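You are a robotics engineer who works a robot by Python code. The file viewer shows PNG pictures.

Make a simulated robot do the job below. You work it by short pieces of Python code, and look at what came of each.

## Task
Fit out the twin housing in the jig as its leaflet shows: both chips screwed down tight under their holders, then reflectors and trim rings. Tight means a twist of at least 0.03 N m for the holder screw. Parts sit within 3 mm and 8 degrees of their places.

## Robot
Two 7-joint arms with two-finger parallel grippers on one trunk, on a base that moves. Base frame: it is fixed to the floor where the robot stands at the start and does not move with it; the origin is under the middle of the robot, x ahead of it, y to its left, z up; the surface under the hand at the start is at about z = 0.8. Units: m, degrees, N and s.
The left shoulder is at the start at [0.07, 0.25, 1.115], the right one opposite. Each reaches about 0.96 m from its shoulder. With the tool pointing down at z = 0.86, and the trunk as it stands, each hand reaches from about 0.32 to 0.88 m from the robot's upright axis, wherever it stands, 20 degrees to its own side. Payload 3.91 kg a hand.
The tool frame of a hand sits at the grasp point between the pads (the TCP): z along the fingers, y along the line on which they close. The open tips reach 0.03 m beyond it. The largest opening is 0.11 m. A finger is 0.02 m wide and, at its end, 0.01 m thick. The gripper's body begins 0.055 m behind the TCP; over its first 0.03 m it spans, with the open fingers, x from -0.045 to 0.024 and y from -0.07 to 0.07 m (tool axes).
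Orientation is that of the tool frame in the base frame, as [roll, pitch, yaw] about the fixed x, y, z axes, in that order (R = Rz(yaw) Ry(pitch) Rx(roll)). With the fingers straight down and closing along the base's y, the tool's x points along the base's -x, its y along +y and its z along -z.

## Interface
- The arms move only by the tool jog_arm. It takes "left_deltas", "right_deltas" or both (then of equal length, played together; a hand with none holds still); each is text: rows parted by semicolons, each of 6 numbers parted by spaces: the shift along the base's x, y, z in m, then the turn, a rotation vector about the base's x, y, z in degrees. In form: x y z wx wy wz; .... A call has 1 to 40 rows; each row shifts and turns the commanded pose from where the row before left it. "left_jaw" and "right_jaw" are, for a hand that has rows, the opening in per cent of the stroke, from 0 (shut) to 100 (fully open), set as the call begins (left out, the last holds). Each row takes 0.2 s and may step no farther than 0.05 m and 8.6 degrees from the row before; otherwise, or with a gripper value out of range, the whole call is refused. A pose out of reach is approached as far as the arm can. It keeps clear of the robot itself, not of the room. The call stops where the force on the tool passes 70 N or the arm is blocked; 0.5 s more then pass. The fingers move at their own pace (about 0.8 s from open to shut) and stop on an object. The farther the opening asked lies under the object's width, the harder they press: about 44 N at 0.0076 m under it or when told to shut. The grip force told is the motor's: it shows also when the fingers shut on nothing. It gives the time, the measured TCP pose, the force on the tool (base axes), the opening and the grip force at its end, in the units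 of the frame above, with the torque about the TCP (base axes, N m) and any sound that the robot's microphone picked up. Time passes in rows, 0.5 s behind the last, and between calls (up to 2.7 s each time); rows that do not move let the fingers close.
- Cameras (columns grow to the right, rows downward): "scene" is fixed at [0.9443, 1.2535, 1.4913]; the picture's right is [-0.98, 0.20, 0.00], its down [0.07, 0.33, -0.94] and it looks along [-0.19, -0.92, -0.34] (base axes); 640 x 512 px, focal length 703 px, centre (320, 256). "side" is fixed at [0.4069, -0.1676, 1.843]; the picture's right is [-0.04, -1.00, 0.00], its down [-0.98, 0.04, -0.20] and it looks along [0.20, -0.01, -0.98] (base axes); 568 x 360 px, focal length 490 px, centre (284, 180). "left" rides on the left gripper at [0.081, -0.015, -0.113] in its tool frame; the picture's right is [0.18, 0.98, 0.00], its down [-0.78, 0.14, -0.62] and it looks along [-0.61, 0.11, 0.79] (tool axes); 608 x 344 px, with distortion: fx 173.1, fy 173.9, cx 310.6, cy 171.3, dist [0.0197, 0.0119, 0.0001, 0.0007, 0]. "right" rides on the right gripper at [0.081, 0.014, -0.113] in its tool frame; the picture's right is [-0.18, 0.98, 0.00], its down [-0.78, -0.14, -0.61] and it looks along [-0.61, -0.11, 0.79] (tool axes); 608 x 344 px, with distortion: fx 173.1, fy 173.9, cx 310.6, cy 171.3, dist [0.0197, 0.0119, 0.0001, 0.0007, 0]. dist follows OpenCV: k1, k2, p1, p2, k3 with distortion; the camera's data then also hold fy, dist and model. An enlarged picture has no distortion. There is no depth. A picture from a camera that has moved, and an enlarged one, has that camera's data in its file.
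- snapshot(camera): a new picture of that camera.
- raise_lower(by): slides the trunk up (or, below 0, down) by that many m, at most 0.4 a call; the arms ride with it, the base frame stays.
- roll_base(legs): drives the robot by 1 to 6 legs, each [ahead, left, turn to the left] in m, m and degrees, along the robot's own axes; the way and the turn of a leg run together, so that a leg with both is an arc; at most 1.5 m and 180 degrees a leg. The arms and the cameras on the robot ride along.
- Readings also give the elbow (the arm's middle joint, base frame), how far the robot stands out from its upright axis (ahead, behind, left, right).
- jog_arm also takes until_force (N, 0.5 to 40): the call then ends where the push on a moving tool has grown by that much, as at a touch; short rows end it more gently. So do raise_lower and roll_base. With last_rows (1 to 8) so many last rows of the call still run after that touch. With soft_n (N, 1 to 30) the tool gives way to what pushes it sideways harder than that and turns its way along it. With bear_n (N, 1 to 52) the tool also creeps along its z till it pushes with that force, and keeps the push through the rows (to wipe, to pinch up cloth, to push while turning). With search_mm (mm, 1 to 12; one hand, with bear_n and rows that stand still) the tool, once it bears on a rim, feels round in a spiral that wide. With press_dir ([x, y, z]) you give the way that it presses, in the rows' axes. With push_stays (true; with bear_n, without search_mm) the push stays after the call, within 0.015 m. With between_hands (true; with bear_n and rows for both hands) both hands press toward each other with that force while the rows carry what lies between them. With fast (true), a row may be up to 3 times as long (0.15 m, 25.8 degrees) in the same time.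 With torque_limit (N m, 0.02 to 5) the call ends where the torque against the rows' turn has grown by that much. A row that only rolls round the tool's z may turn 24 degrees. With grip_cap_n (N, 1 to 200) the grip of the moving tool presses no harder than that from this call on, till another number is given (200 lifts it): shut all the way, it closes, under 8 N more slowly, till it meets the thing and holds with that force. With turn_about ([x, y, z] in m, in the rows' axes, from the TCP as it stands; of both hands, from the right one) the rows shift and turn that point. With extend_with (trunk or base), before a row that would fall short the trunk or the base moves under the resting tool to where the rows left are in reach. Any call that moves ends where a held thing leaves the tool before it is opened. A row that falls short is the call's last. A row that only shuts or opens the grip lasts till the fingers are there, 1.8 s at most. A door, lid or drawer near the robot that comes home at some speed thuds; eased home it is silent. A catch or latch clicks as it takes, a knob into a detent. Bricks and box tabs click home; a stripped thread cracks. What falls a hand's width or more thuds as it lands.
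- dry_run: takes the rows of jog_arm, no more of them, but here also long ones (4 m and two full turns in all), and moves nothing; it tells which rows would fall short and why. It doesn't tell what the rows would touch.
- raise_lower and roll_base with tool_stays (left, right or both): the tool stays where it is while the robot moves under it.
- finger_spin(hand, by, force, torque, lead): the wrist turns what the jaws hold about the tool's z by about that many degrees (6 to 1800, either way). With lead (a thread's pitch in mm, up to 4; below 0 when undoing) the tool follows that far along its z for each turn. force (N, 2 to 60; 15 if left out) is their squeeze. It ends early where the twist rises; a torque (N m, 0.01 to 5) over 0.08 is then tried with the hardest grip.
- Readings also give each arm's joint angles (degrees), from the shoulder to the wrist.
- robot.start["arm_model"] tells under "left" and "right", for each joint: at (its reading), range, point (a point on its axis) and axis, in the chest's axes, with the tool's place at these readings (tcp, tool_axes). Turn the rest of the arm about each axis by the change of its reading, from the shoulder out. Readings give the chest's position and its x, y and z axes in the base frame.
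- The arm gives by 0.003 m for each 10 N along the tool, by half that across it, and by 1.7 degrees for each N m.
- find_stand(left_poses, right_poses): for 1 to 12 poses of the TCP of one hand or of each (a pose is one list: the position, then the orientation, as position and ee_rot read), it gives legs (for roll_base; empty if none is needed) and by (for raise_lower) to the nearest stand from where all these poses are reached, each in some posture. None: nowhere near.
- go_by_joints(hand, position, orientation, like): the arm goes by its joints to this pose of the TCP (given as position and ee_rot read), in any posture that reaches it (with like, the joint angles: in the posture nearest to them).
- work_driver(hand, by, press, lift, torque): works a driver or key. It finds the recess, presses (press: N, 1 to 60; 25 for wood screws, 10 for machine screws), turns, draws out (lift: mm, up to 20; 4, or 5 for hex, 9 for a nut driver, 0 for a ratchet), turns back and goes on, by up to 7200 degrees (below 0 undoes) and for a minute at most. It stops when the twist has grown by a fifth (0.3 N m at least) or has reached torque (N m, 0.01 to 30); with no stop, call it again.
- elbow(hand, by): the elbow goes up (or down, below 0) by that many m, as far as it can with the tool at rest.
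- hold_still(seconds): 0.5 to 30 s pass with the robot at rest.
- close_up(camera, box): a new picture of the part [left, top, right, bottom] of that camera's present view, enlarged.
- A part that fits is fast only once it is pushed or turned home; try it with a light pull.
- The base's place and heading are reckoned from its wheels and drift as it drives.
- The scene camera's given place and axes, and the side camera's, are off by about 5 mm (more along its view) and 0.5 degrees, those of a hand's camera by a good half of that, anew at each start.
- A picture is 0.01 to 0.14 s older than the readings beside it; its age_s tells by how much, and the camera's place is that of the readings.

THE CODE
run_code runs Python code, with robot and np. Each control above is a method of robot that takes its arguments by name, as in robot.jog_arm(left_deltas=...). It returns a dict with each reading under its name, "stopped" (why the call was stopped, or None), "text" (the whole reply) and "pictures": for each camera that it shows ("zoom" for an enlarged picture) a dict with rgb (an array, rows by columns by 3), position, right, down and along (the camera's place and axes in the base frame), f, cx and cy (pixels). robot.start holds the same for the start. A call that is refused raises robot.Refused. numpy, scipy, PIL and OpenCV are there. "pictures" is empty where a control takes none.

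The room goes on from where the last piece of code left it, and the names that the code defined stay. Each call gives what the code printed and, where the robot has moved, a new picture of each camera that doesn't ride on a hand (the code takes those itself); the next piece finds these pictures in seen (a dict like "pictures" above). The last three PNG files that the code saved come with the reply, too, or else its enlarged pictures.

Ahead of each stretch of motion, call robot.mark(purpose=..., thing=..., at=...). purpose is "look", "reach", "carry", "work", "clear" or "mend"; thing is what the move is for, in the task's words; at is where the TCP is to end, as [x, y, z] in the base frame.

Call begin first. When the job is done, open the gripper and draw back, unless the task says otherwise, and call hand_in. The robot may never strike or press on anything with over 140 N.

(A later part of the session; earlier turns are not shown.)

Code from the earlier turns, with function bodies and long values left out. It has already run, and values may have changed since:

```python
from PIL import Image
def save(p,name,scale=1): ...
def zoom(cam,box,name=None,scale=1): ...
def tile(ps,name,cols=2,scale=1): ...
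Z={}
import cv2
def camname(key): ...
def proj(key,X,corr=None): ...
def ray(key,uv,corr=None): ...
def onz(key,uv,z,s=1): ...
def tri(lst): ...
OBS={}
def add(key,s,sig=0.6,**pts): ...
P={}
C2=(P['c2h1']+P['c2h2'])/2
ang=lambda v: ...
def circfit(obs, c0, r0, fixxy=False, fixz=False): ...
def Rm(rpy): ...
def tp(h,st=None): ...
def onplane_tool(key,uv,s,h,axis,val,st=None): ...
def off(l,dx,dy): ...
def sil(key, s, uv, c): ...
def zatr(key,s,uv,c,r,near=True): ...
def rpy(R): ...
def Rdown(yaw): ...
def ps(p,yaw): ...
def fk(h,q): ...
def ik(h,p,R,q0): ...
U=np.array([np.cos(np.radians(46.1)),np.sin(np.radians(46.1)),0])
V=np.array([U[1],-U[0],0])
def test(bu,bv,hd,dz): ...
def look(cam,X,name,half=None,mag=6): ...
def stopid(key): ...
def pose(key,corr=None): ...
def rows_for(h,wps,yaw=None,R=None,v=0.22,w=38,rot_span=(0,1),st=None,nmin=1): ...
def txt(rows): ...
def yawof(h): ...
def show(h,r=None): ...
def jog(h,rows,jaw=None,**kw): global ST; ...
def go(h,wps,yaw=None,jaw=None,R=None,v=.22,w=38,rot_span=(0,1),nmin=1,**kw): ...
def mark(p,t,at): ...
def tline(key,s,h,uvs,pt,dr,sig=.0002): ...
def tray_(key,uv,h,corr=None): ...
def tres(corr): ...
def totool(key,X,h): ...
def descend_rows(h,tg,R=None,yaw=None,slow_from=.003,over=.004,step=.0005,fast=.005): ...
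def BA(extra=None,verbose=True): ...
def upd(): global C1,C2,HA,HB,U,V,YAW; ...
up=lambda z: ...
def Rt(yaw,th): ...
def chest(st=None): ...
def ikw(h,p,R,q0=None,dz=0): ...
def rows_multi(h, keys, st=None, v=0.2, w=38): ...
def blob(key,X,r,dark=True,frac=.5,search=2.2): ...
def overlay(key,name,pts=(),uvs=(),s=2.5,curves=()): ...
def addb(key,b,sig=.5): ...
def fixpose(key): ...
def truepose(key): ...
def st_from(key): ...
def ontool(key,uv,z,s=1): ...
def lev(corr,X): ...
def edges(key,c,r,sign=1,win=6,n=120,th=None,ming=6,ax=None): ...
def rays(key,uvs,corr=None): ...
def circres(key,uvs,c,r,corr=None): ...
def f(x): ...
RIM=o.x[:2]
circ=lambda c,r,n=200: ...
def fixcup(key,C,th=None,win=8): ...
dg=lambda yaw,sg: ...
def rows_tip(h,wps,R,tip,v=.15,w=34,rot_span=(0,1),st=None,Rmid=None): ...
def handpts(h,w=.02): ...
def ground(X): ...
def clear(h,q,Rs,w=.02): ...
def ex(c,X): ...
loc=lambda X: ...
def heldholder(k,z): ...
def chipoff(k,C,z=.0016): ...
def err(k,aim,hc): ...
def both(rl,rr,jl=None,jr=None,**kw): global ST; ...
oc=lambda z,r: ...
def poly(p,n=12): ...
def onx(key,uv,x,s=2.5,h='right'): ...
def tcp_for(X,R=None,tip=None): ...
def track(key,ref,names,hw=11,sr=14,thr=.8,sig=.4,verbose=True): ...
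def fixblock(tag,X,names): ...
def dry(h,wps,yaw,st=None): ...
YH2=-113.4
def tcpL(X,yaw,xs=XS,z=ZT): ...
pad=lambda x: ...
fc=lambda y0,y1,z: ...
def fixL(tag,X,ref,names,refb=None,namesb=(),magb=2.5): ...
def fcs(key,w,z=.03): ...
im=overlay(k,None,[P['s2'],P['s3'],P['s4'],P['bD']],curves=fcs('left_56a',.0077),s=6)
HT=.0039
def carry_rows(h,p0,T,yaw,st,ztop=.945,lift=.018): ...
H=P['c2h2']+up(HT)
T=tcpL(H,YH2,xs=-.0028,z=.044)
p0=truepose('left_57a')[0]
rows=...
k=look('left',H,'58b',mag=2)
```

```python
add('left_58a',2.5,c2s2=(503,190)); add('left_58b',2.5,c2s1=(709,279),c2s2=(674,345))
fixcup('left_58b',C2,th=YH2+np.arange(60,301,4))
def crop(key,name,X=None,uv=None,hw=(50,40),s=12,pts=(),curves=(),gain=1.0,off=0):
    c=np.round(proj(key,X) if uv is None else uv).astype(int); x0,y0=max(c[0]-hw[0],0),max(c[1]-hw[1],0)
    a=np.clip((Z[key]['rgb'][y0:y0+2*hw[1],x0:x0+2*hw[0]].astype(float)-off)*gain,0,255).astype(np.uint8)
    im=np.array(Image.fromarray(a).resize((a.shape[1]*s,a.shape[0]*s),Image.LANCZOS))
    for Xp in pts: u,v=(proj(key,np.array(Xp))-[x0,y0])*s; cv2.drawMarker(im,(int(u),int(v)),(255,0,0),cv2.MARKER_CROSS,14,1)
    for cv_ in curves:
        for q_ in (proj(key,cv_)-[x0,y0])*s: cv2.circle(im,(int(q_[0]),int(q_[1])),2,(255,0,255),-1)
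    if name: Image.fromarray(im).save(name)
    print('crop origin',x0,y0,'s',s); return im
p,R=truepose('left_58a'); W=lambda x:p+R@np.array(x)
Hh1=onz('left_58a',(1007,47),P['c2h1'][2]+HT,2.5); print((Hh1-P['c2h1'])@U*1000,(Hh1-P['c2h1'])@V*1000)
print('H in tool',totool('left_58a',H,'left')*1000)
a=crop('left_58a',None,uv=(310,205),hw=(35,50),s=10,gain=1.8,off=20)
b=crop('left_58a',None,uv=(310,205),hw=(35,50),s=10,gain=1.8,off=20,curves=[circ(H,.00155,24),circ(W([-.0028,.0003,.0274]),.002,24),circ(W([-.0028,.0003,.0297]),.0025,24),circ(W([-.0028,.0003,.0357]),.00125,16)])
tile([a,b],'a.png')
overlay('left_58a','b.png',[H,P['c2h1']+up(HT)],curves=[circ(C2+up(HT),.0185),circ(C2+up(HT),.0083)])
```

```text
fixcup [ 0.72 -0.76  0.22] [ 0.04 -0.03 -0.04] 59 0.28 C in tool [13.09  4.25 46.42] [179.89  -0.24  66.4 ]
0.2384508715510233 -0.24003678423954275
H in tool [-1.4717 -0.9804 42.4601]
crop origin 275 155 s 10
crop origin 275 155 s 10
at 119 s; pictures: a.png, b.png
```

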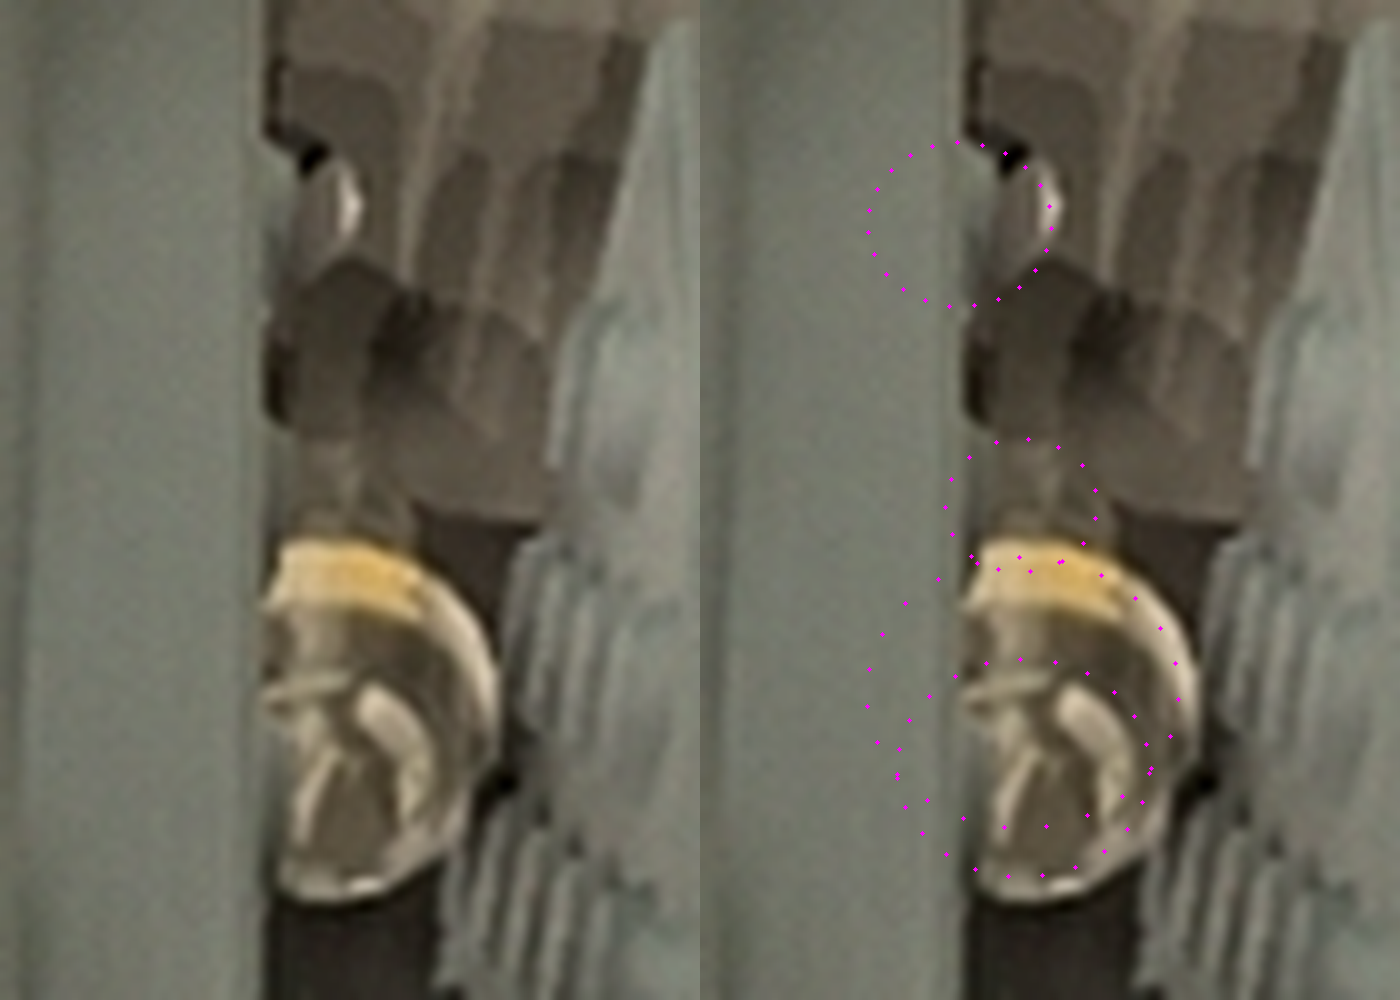

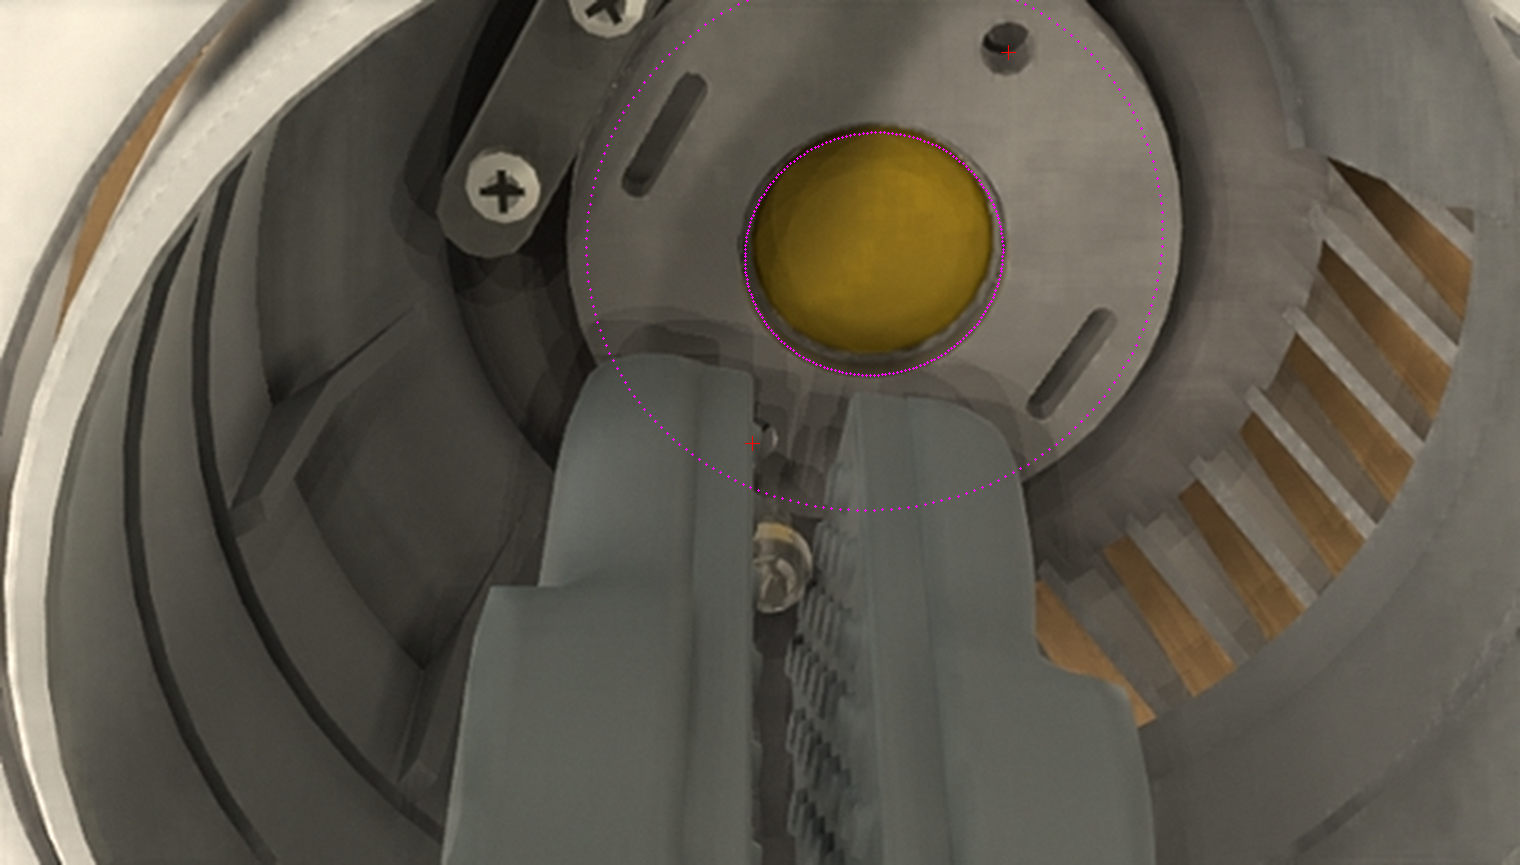

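```python
zh=P['c2h1'][2]+HT
for n,uv in dict(g2h1=(1007,47),g2a=(664,135),g2b=(1072,363),g2c=(873,247)).items():
    P[n]=onz('left_58a',uv,zh,2.5); add('left_58a',2.5,**{n:uv})
H22=P['c2h2']+up(HT)+U*.0002-V*.0001
SCR=np.array([-.0028,.00035,.0357])
def aim(key,H,gap,yaw,gain=1,nmin=2,scr=None):
    scr=SCR if scr is None else scr
    p,R=truepose(key); e=H+up(gap)-(p+R@scr); e[:2]*=gain
    n=max(nmin,int(np.ceil(abs(e[2])/.004))); return np.tile(np.r_[e/n,0,0,0],(n,1))
def fixH(tag,C,H,yaw,ref,names,refb,namesb):
    k=look('left',H,tag+'a',mag=6); k2=look('left',H,tag+'b',mag=2)
    track(k,ref,names,sr=16,hw=16,thr=.7); track(k2,refb,namesb,sr=7,hw=7,sig=.6)
    fixcup(k2,C,th=yaw+np.arange(60,301,4)); print('H in tool',(totool(k,H,'left')*1000).round(2),'H-scr',((totool(k,H,'left')-SCR)*1000).round(2)); return k
def viewscr(k,H,name='a.png'):
    p,R=truepose(k); W=lambda x:p+R@np.array(x); X=W(SCR)
    a=crop(k,None,X=X,hw=(32,42),s=10,gain=1.8,off=20)
    b=crop(k,None,X=X,hw=(32,42),s=10,gain=1.8,off=20,curves=[circ(H,.00168,24),circ(W(SCR-[0,0,.0083]),.0021,24),circ(W(SCR-[0,0,.006]),.00265,24),circ(X,.00135,16)])
    tile([a,b],name)
rows=aim('left_58a',H22,.0015,YH2); print(rows*1000)
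r=jog('left',rows)
k=fixH('59',C2,H22,YH2,'left_58a',['g2h1','g2a','g2b','c2s2'],'left_58b',['c2s1','c2s2']); viewscr(k,H22)
```

```text
[[-0.2998  0.9925 -2.6284  0.      0.      0.    ]
 [-0.2998  0.9925 -2.6284  0.      0.      0.    ]]
left t 119.5 p [0.4866, -0.2642, 0.8683] rot [179.9, -0.2, 66.2] yaw -113.8 F [0.7, -0.4, -0.3] M [0.01, -0.02, -0.01] w 0.0047 11.9 q [82.7, 12.1, -90.3, 101.7, -97.6, 89.8, -160.6] stopped: None []
left_59a {'g2a': (0.94, [-6.9, 6.7]), 'g2b': (0.98, [-6.9, 8.3]), 'c2s2': (0.97, [-8.3, 10.4])}
left_59b {'c2s2': (0.95, [-2.8, 3.7])}
fixcup [ 1.64 -1.79  0.47] [-0.08 -0.15 -0.03] 58 0.19 C in tool [12.04  6.48 41.71] [-179.94   -0.1    66.25]
H in tool [-2.33  1.25 37.8 ] H-scr [0.47 0.9  2.1 ]
crop origin 260 146 s 10
crop origin 260 146 s 10
at 120 s; pictures: scene, side, a.png
```

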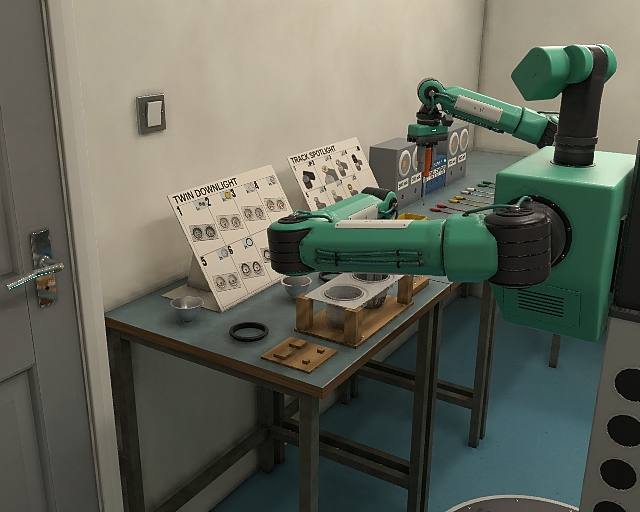

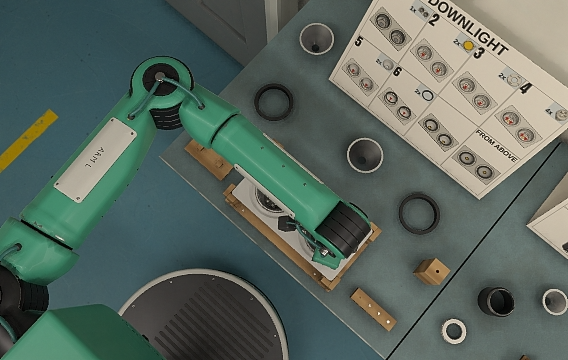

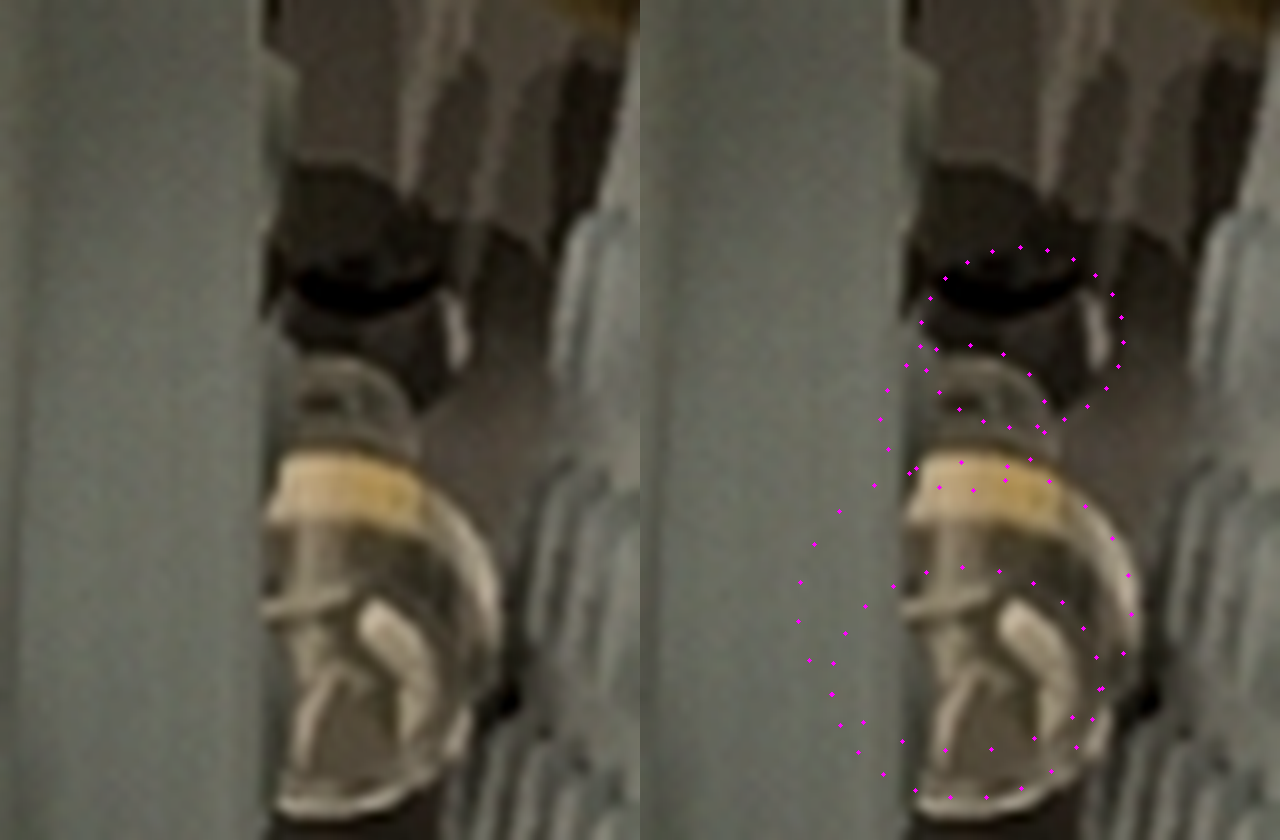

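```python
SCR=np.array([-.0029,.0005,.0356])
p,R=truepose('left_59a'); e=R@np.array([.0005,.00055,0])
rows=np.array([np.r_[e[:2],-.0005,0,0,0]]+[[0,0,-.0008,0,0,0]]*6)
r=jog('left',rows,until_force=2)
k=fixH('60',C2,H22,YH2,'left_58a',['g2h1','g2a','g2b','c2s2'],'left_58b',['c2s1','c2s2']); viewscr(k,H22); overlay(k,'b.png',[P[n] for n in ['g2h1','g2a','g2b','c2s2']])
```

```text
left t 121.4 p [0.4873, -0.2625, 0.8639] rot [179.9, -0.2, 66.2] yaw -113.8 F [0.0, -0.5, 1.5] M [-0.01, 0.0, 0.0] w 0.0047 12.1 q [82.4, 12.3, -90.6, 101.8, -98.0, 89.5, -160.6] stopped: None []
left_60a {'g2a': (0.94, [-8.0, 8.0]), 'g2b': (0.97, [-6.4, 4.0]), 'c2s2': (0.97, [-6.2, 7.8])}
left_60b {'c2s2': (0.93, [-2.2, 3.0])}
fixcup [ 1.3  -0.85 -0.43] [ 0.07 -0.1   0.04] 60 0.15 C in tool [10.59  6.18 37.16] [179.96  -0.15  66.35]
H in tool [-3.76  0.93 33.23] H-scr [-0.86  0.43 -2.37]
crop origin 264 123 s 10
crop origin 264 123 s 10
at 121 s; pictures: scene, side, a.png, b.png
```

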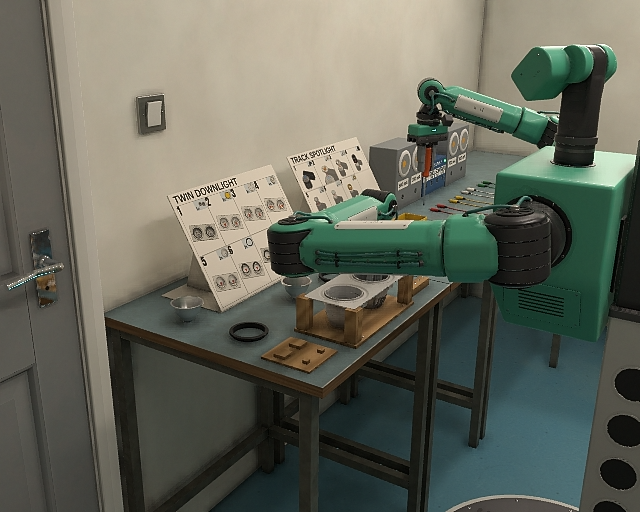

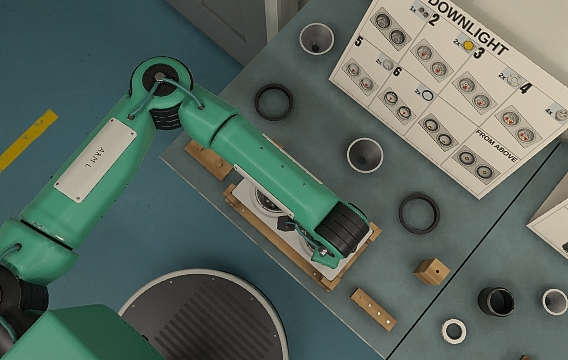

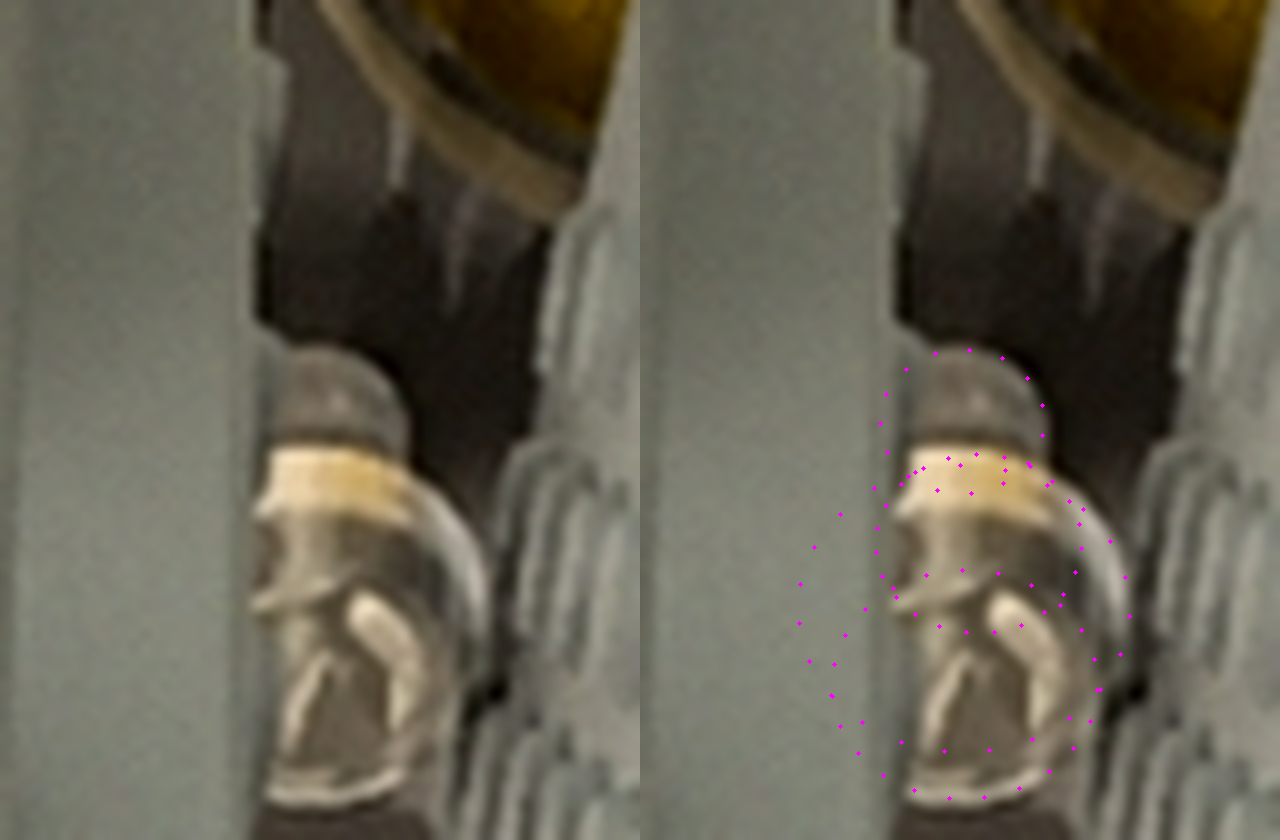

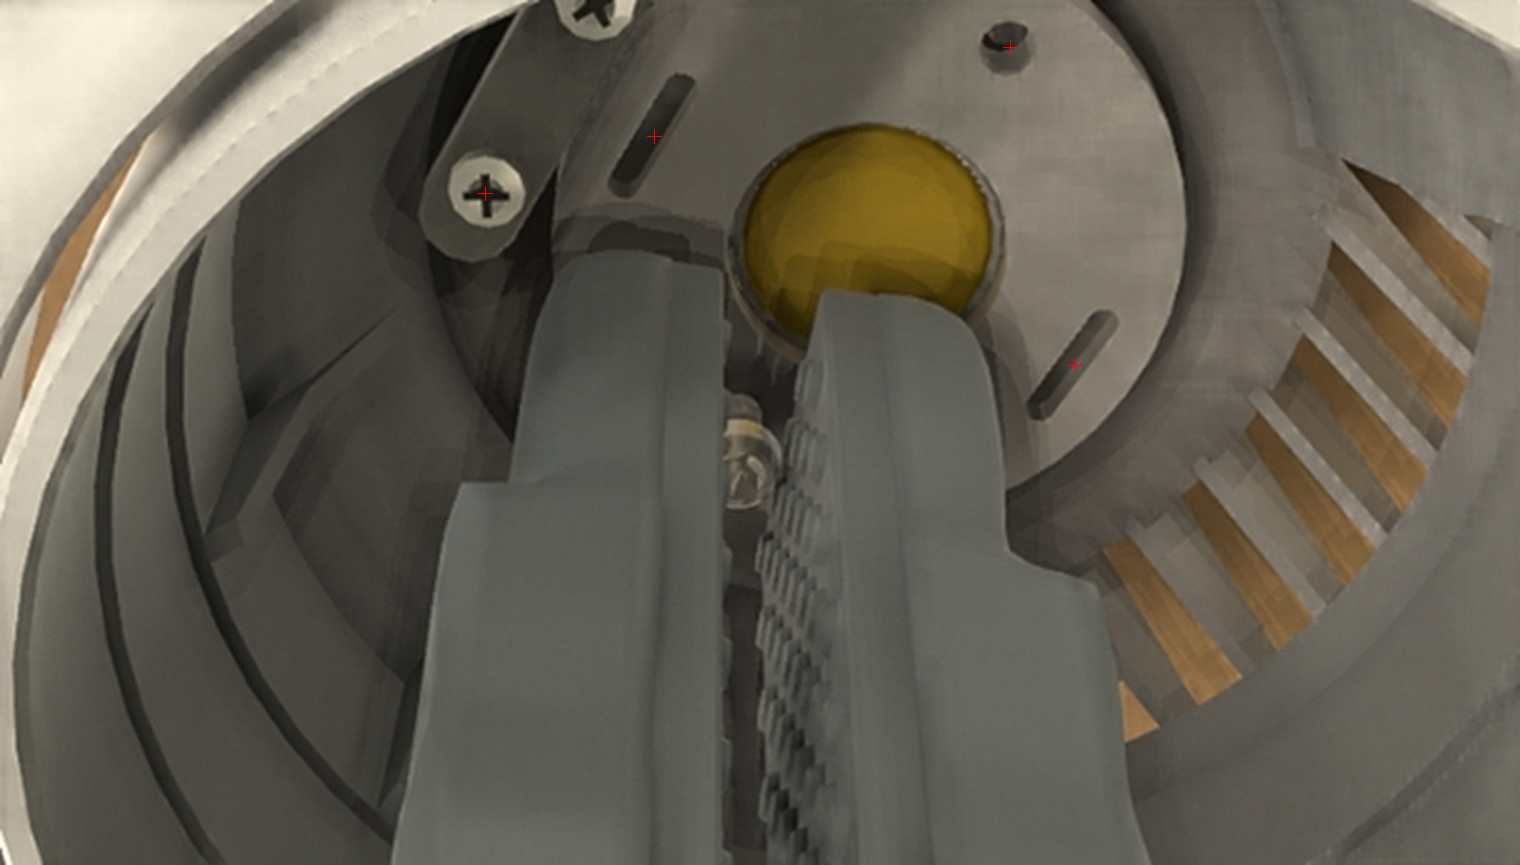

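```python
t,d=tray_('left_60a',np.array([264+32.8,123+41.9]),'left'); SCR=t+d*(.0334-t[2])/d[2]; print(SCR*1000)
p,R=truepose('left_60a'); e=H22-(p+R@SCR); print(e*1000, R.T@e*1000)
rows=np.array([[0,0,.0015,0,0,0],np.r_[e[:2],0,0,0,0]])
r=jog('left',rows)
k=fixH('61',C2,H22,YH2,'left_58a',['g2h1','g2a','g2b','c2s2'],'left_58b',['c2s1','c2s2']); viewscr(k,H22)
```

```text
[-1.5883  0.3365 33.4   ]
[-0.3278 -2.2227  0.1692] [-2.1671  0.5913 -0.1746]
left t 122.2 p [0.4863, -0.264, 0.864] rot [179.9, -0.2, 66.2] yaw -113.8 F [-0.1, -0.5, 0.0] M [0.0, 0.0, -0.01] w 0.0047 12.1 q [82.4, 12.0, -90.6, 101.4, -98.0, 89.5, -160.7] stopped: None []
left_61a {'g2a': (0.97, [-6.0, 4.7]), 'g2b': (0.98, [-5.8, 5.3]), 'c2s2': (0.94, [-5.5, 7.2])}
left_61b {'c2s2': (0.94, [-2.0, 2.6])}
fixcup [ 1.07 -0.89  0.15] [-0.   -0.05 -0.03] 59 0.17 C in tool [13.31  6.26 37.27] [179.92  -0.09  66.44]
H in tool [-1.03  0.99 33.35] H-scr [ 0.56  0.65 -0.05]
crop origin 262 138 s 10
crop origin 262 138 s 10
at 122 s; pictures: scene, side, a.png
```

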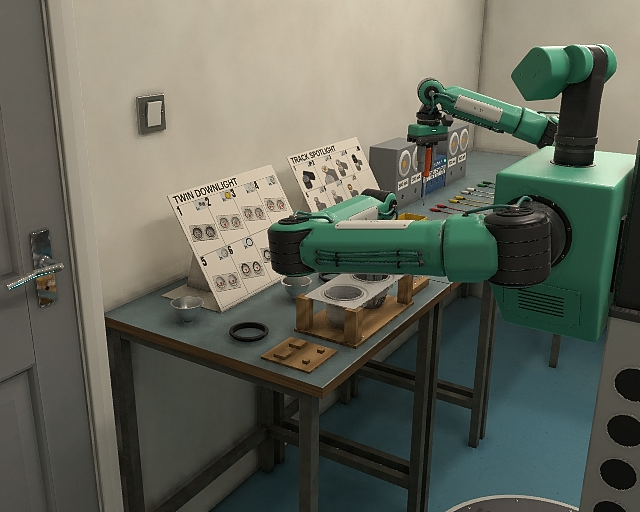

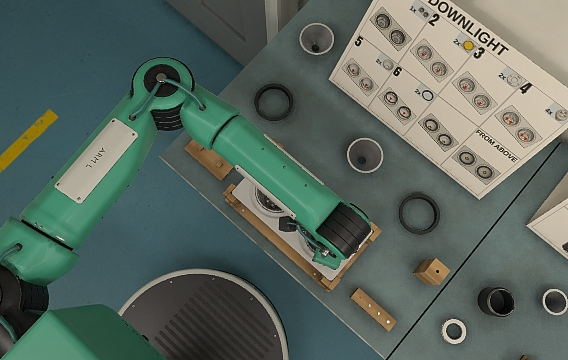

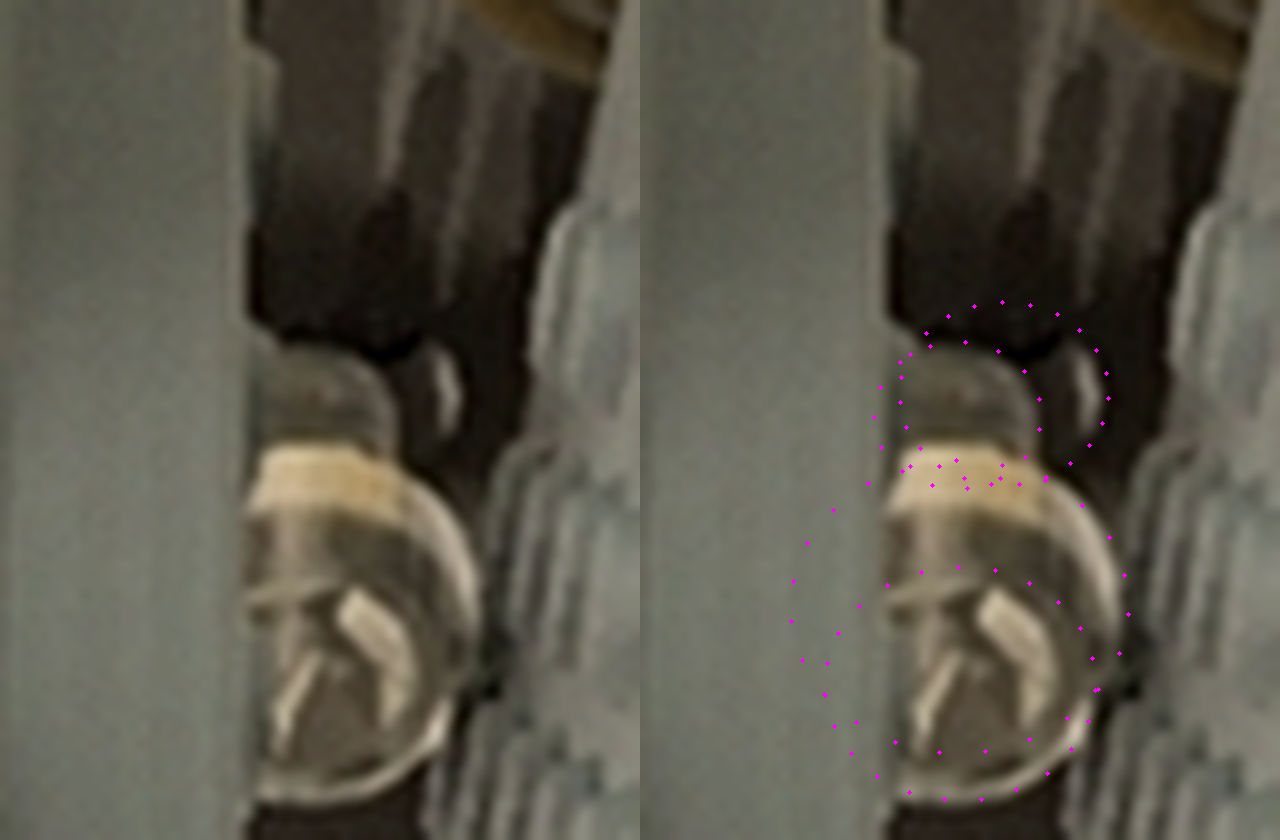

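```python
p,R=truepose('left_61a'); e=R@np.array([.0003,.00055,0])
rows=np.array([np.r_[e[:2],0,0,0,0]]+[[0,0,-.0007,0,0,0]]*3)
r=jog('left',rows,until_force=2)
k=fixH('62',C2,H22,YH2,'left_58a',['g2h1','g2a','g2b','c2s2'],'left_58b',['c2s1','c2s2']); viewscr(k,H22)
```

```text
left t 123.4 p [0.4877, -0.2636, 0.8625] rot [179.9, -0.2, 66.2] yaw -113.8 F [-0.1, 0.5, -0.6] M [0.01, 0.0, 0.02] w 0.0047 12.5 q [82.3, 12.2, -90.7, 101.4, -98.1, 89.3, -160.8] stopped: None []
left_62a {'g2a': (0.96, [-9.8, 7.0]), 'g2b': (0.98, [-6.7, 2.8]), 'c2s2': (0.96, [-8.3, 7.4])}
left_62b {'c2s2': (0.92, [-3.0, 2.7])}
fixcup [ 1.58 -1.05 -0.08] [-0.01 -0.12  0.03] 58 0.17 C in tool [12.    5.26 35.58] [179.99  -0.21  66.38]
H in tool [-2.35  0.   31.64] H-scr [-0.76 -0.33 -1.76]
crop origin 268 129 s 10
crop origin 268 129 s 10
at 123 s; pictures: scene, side, a.png
```

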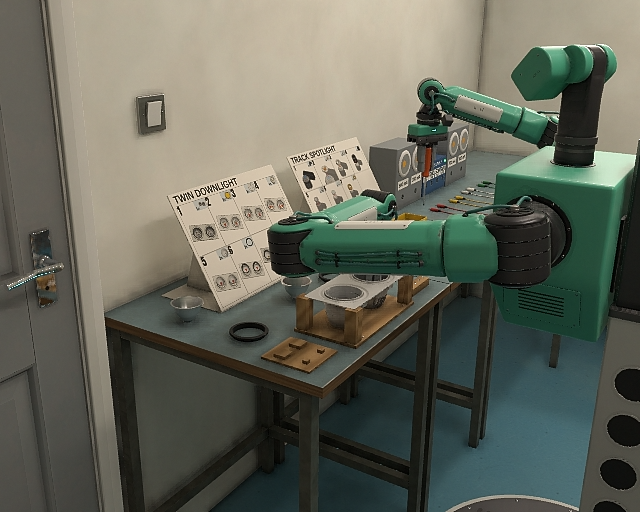

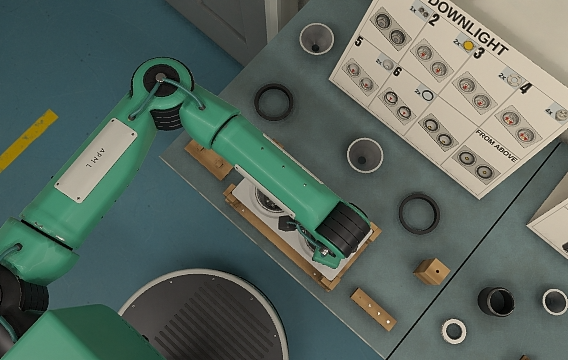

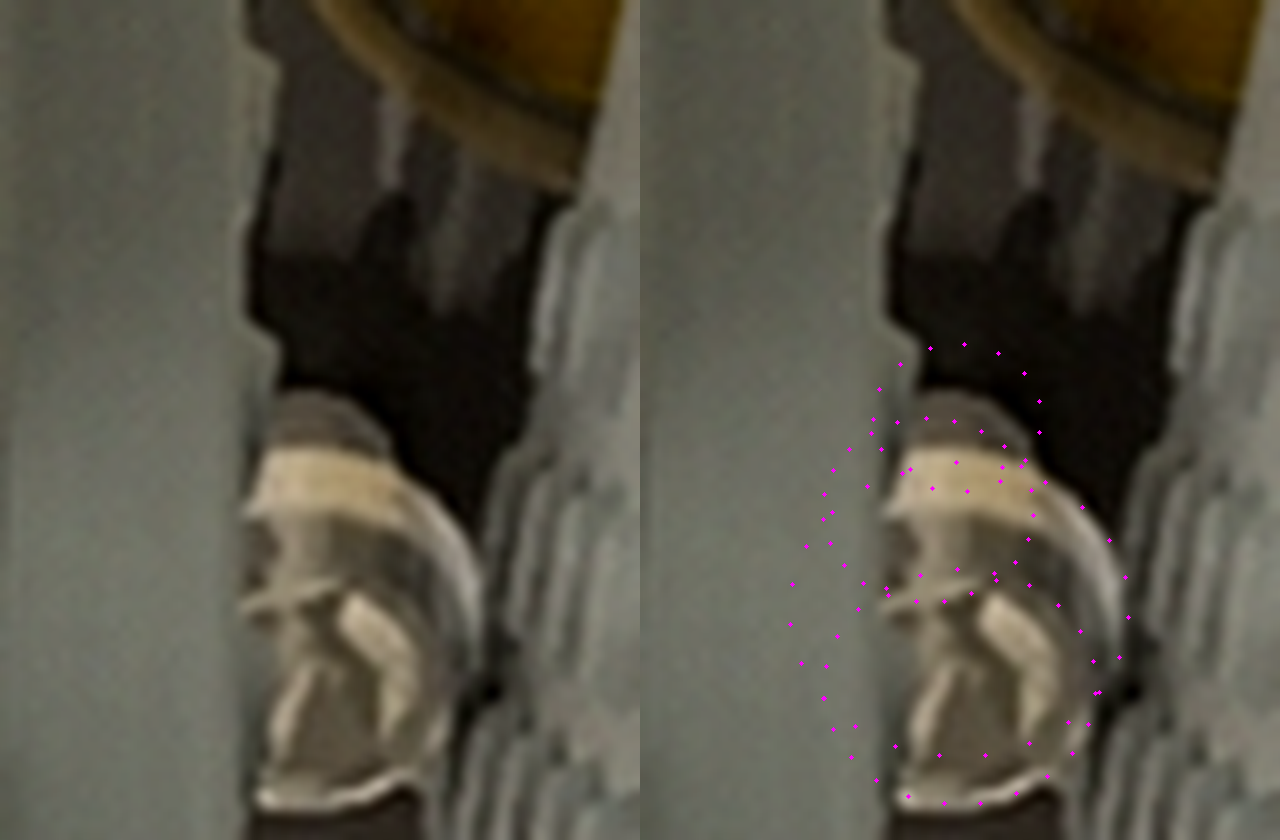

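```python
def holder_shift(tag,C,yaw,names,ref):
    k='left_'+tag+'a'; track(k,ref,names,sr=10,hw=16,thr=.5,verbose=False)
    ob={n:OBS.pop((k,n)) for n in names if (k,n) in OBS}
    fixcup('left_'+tag+'b',C,th=yaw+np.arange(60,301,4))
    for n,(uv,s) in ob.items():
        e=onz(k,uv,P[n][2])-P[n]; print(n,'dU %.2f dV %.2f'%(e@U*1000,e@V*1000))
for t in ['59','61','62']: holder_shift(t,C2,YH2,['g2h1','g2a','g2b','g2c'],'left_58a')
overlay('left_62a','a.png',[P[n] for n in ['g2h1','g2a','g2b','c2s2']])
```

```text
fixcup [ 1.45 -1.6   0.51] [ 0.04 -0.05 -0.06] 58 0.16 C in tool [11.86  6.44 41.65] [-179.98   -0.22   66.33]
g2a dU 0.60 dV -0.08
g2b dU 0.31 dV -0.11
fixcup [ 1.1  -0.59  0.13] [ 0.17 -0.06 -0.03] 58 0.16 C in tool [13.08  6.31 37.26] [179.96  -0.26  66.43]
g2a dU 0.32 dV -0.16
g2b dU 0.20 dV -0.18
g2c dU 0.59 dV -0.36
fixcup [ 1.41 -0.93 -0.11] [ 0.04 -0.03 -0.03] 56 0.16 C in tool [11.9   5.26 35.62] [179.98  -0.28  66.48]
g2a dU -0.03 dV -0.15
g2b dU 0.72 dV -0.18
g2c dU 0.70 dV -1.85
at 123 s; pictures: a.png
```

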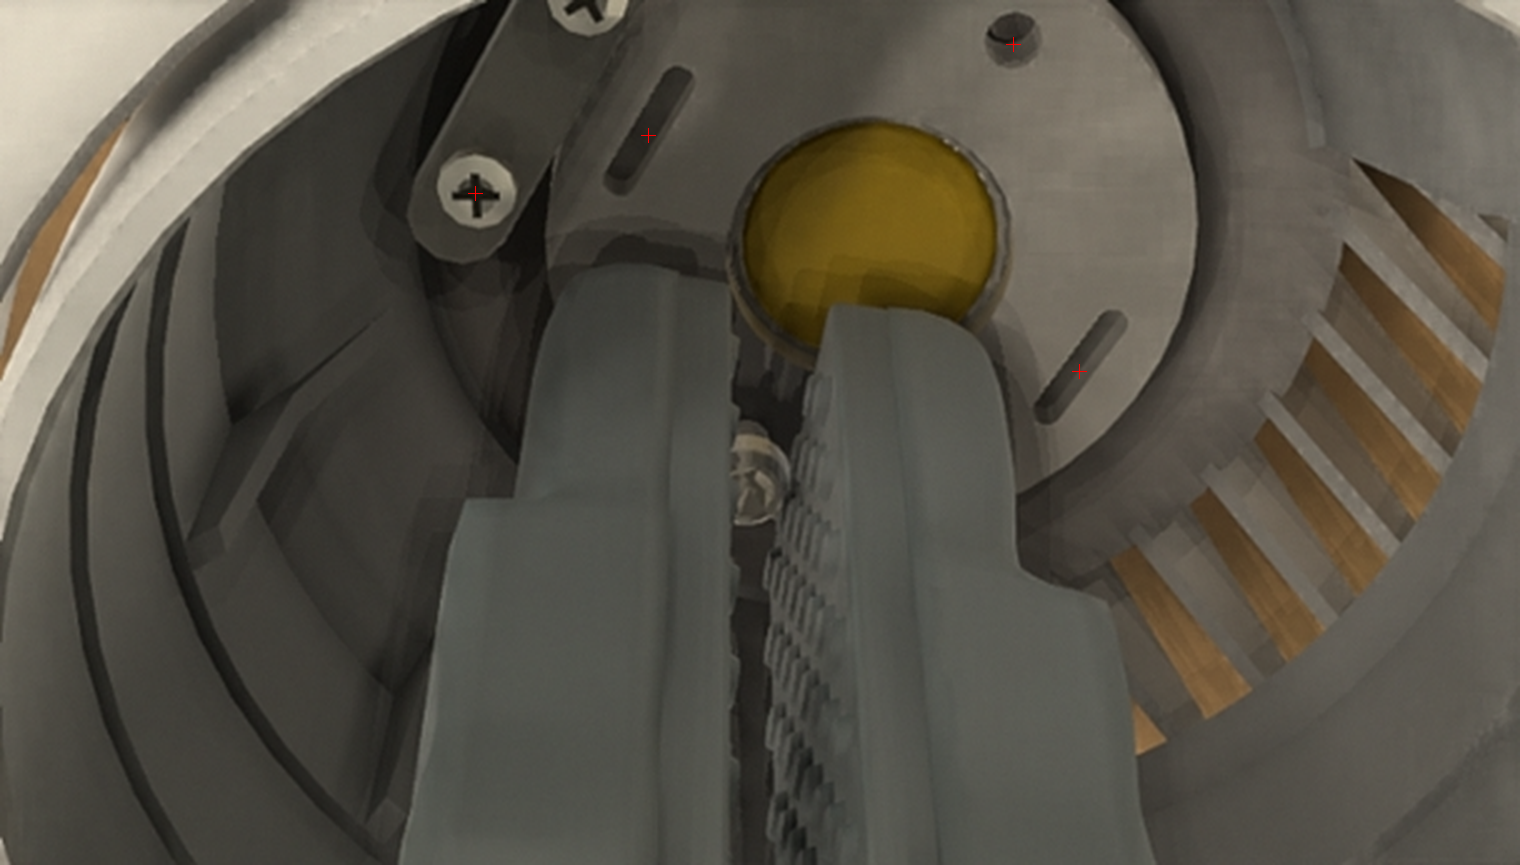

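```python
mark('clear','holder screw',tp('left')[0]+up(.07))
r=jog('left',np.array([[0,0,0,0,0,0],[0,0,.0005,0,0,0]]),jaw=.0085)
k=fixH('63',C2,H22,YH2,'left_58a',['g2h1','g2a','g2b','c2s2'],'left_58b',['c2s1','c2s2']); 
crop(k,'a.png',X=H22,hw=(50,42),s=10,gain=1.8,off=10,curves=[circ(H22+up(.0045),.0024,24)]);
```

```text
left t 124.1 p [0.4875, -0.2637, 0.8626] rot [179.8, 0.3, 66.3] yaw -113.7 F [0.8, -0.9, 0.5] M [0.03, 0.02, 0.02] w 0.0094 0.1 q [82.2, 12.3, -90.6, 101.7, -98.4, 89.1, -160.7] stopped: None []
left_63a {'g2a': (0.95, [-8.8, 6.7]), 'g2b': (0.95, [-3.6, 2.9]), 'c2s2': (0.94, [-9.3, 9.5])}
left_63b {'c2s2': (0.88, [-3.5, 3.3])}
fixcup [ 2.27 -2.03  1.16] [-0.21 -0.38  0.  ] 59 0.18 C in tool [12.72  5.34 35.72] [179.99   0.47  66.12]
H in tool [-1.69  0.14 31.94] H-scr [-0.11 -0.19 -1.46]
crop origin 248 140 s 10
at 124 s; pictures: scene, side, a.png
```

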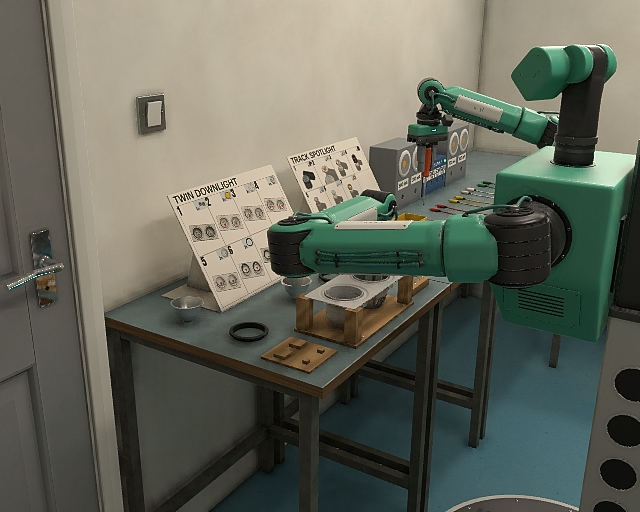

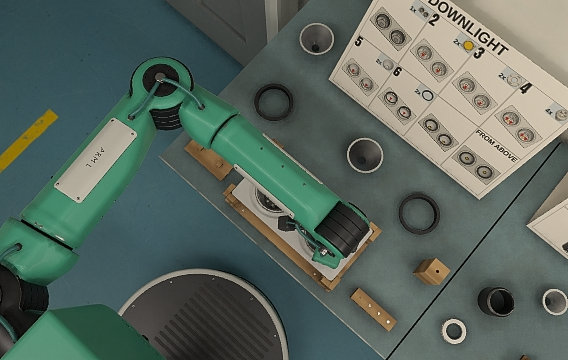

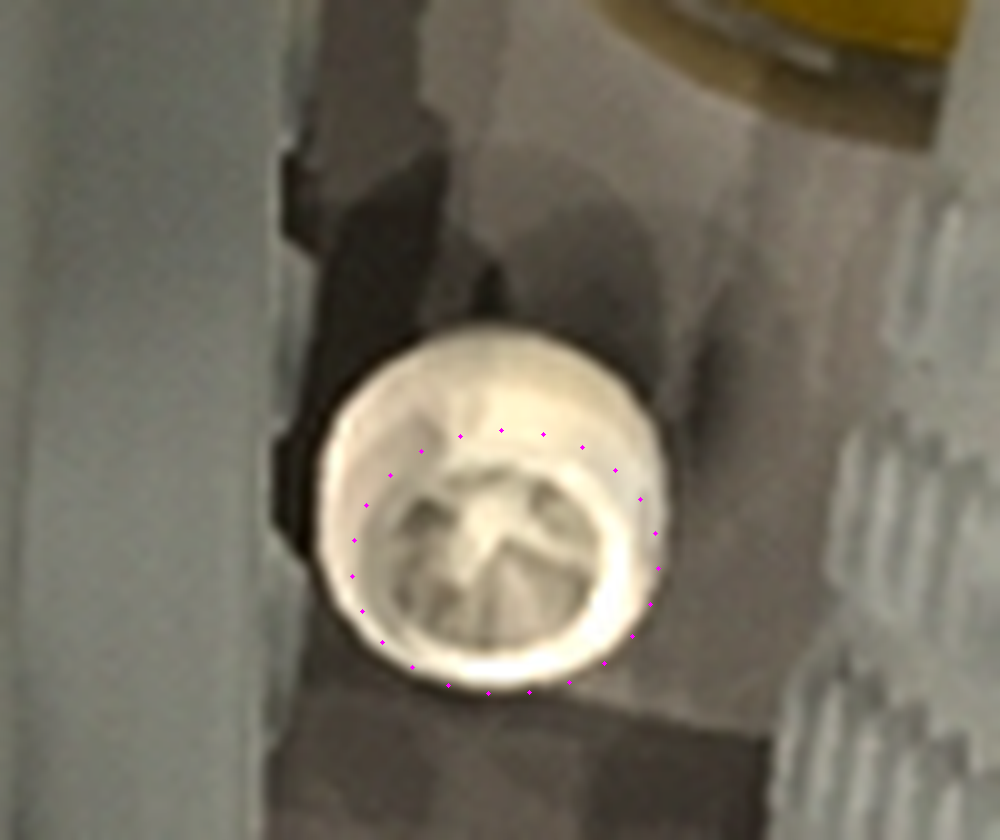

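```python
p0=truepose('left_63a')[0]; T=tcpL(P['s2']+up(.005),YH2,xs=-.0035)
mark('reach','holder screw',T)
rows=np.r_[[[0,0,.004,0,0,0]],carry_rows('left',p0+up(.004),T,YH2,{'left_position':p0+up(.004),'left_ee_rot':st_from('left_63a')['left_ee_rot']},lift=.015)]
print((p0+np.cumsum(rows[:,:3],0)).round(3))
r=jog('left',rows)
k=look('left',P['s2'],'64a',mag=6); overlay(k,'a.png',[P[n] for n in ['s1','s2','s3','s4','bA','bB','bC','bD']])
k=look('left',P['s2'],'64b',mag=2.5); overlay(k,'b.png',[P[n] for n in ['s2','bA','bB','bA0','bB0','q6']])
```

```text
[[ 0.487 -0.263  0.866]
 [ 0.487 -0.263  0.884]
 [ 0.484 -0.265  0.91 ]
 [ 0.468 -0.274  0.937]
 [ 0.437 -0.291  0.949]
 [ 0.402 -0.31   0.947]
 [ 0.373 -0.326  0.934]
 [ 0.358 -0.335  0.904]
 [ 0.357 -0.335  0.879]
 [ 0.357 -0.335  0.86 ]]
left t 126.7 p [0.3573, -0.3357, 0.8607] rot [179.9, -0.4, 66.9] yaw -113.1 F [-0.4, -0.2, -0.7] M [-0.01, 0.03, -0.03] w 0.0094 0.0 q [82.6, -8.2, -91.9, 87.6, -97.4, 89.1, -153.6] stopped: None []
at 127 s; pictures: scene, side, a.png, b.png
```

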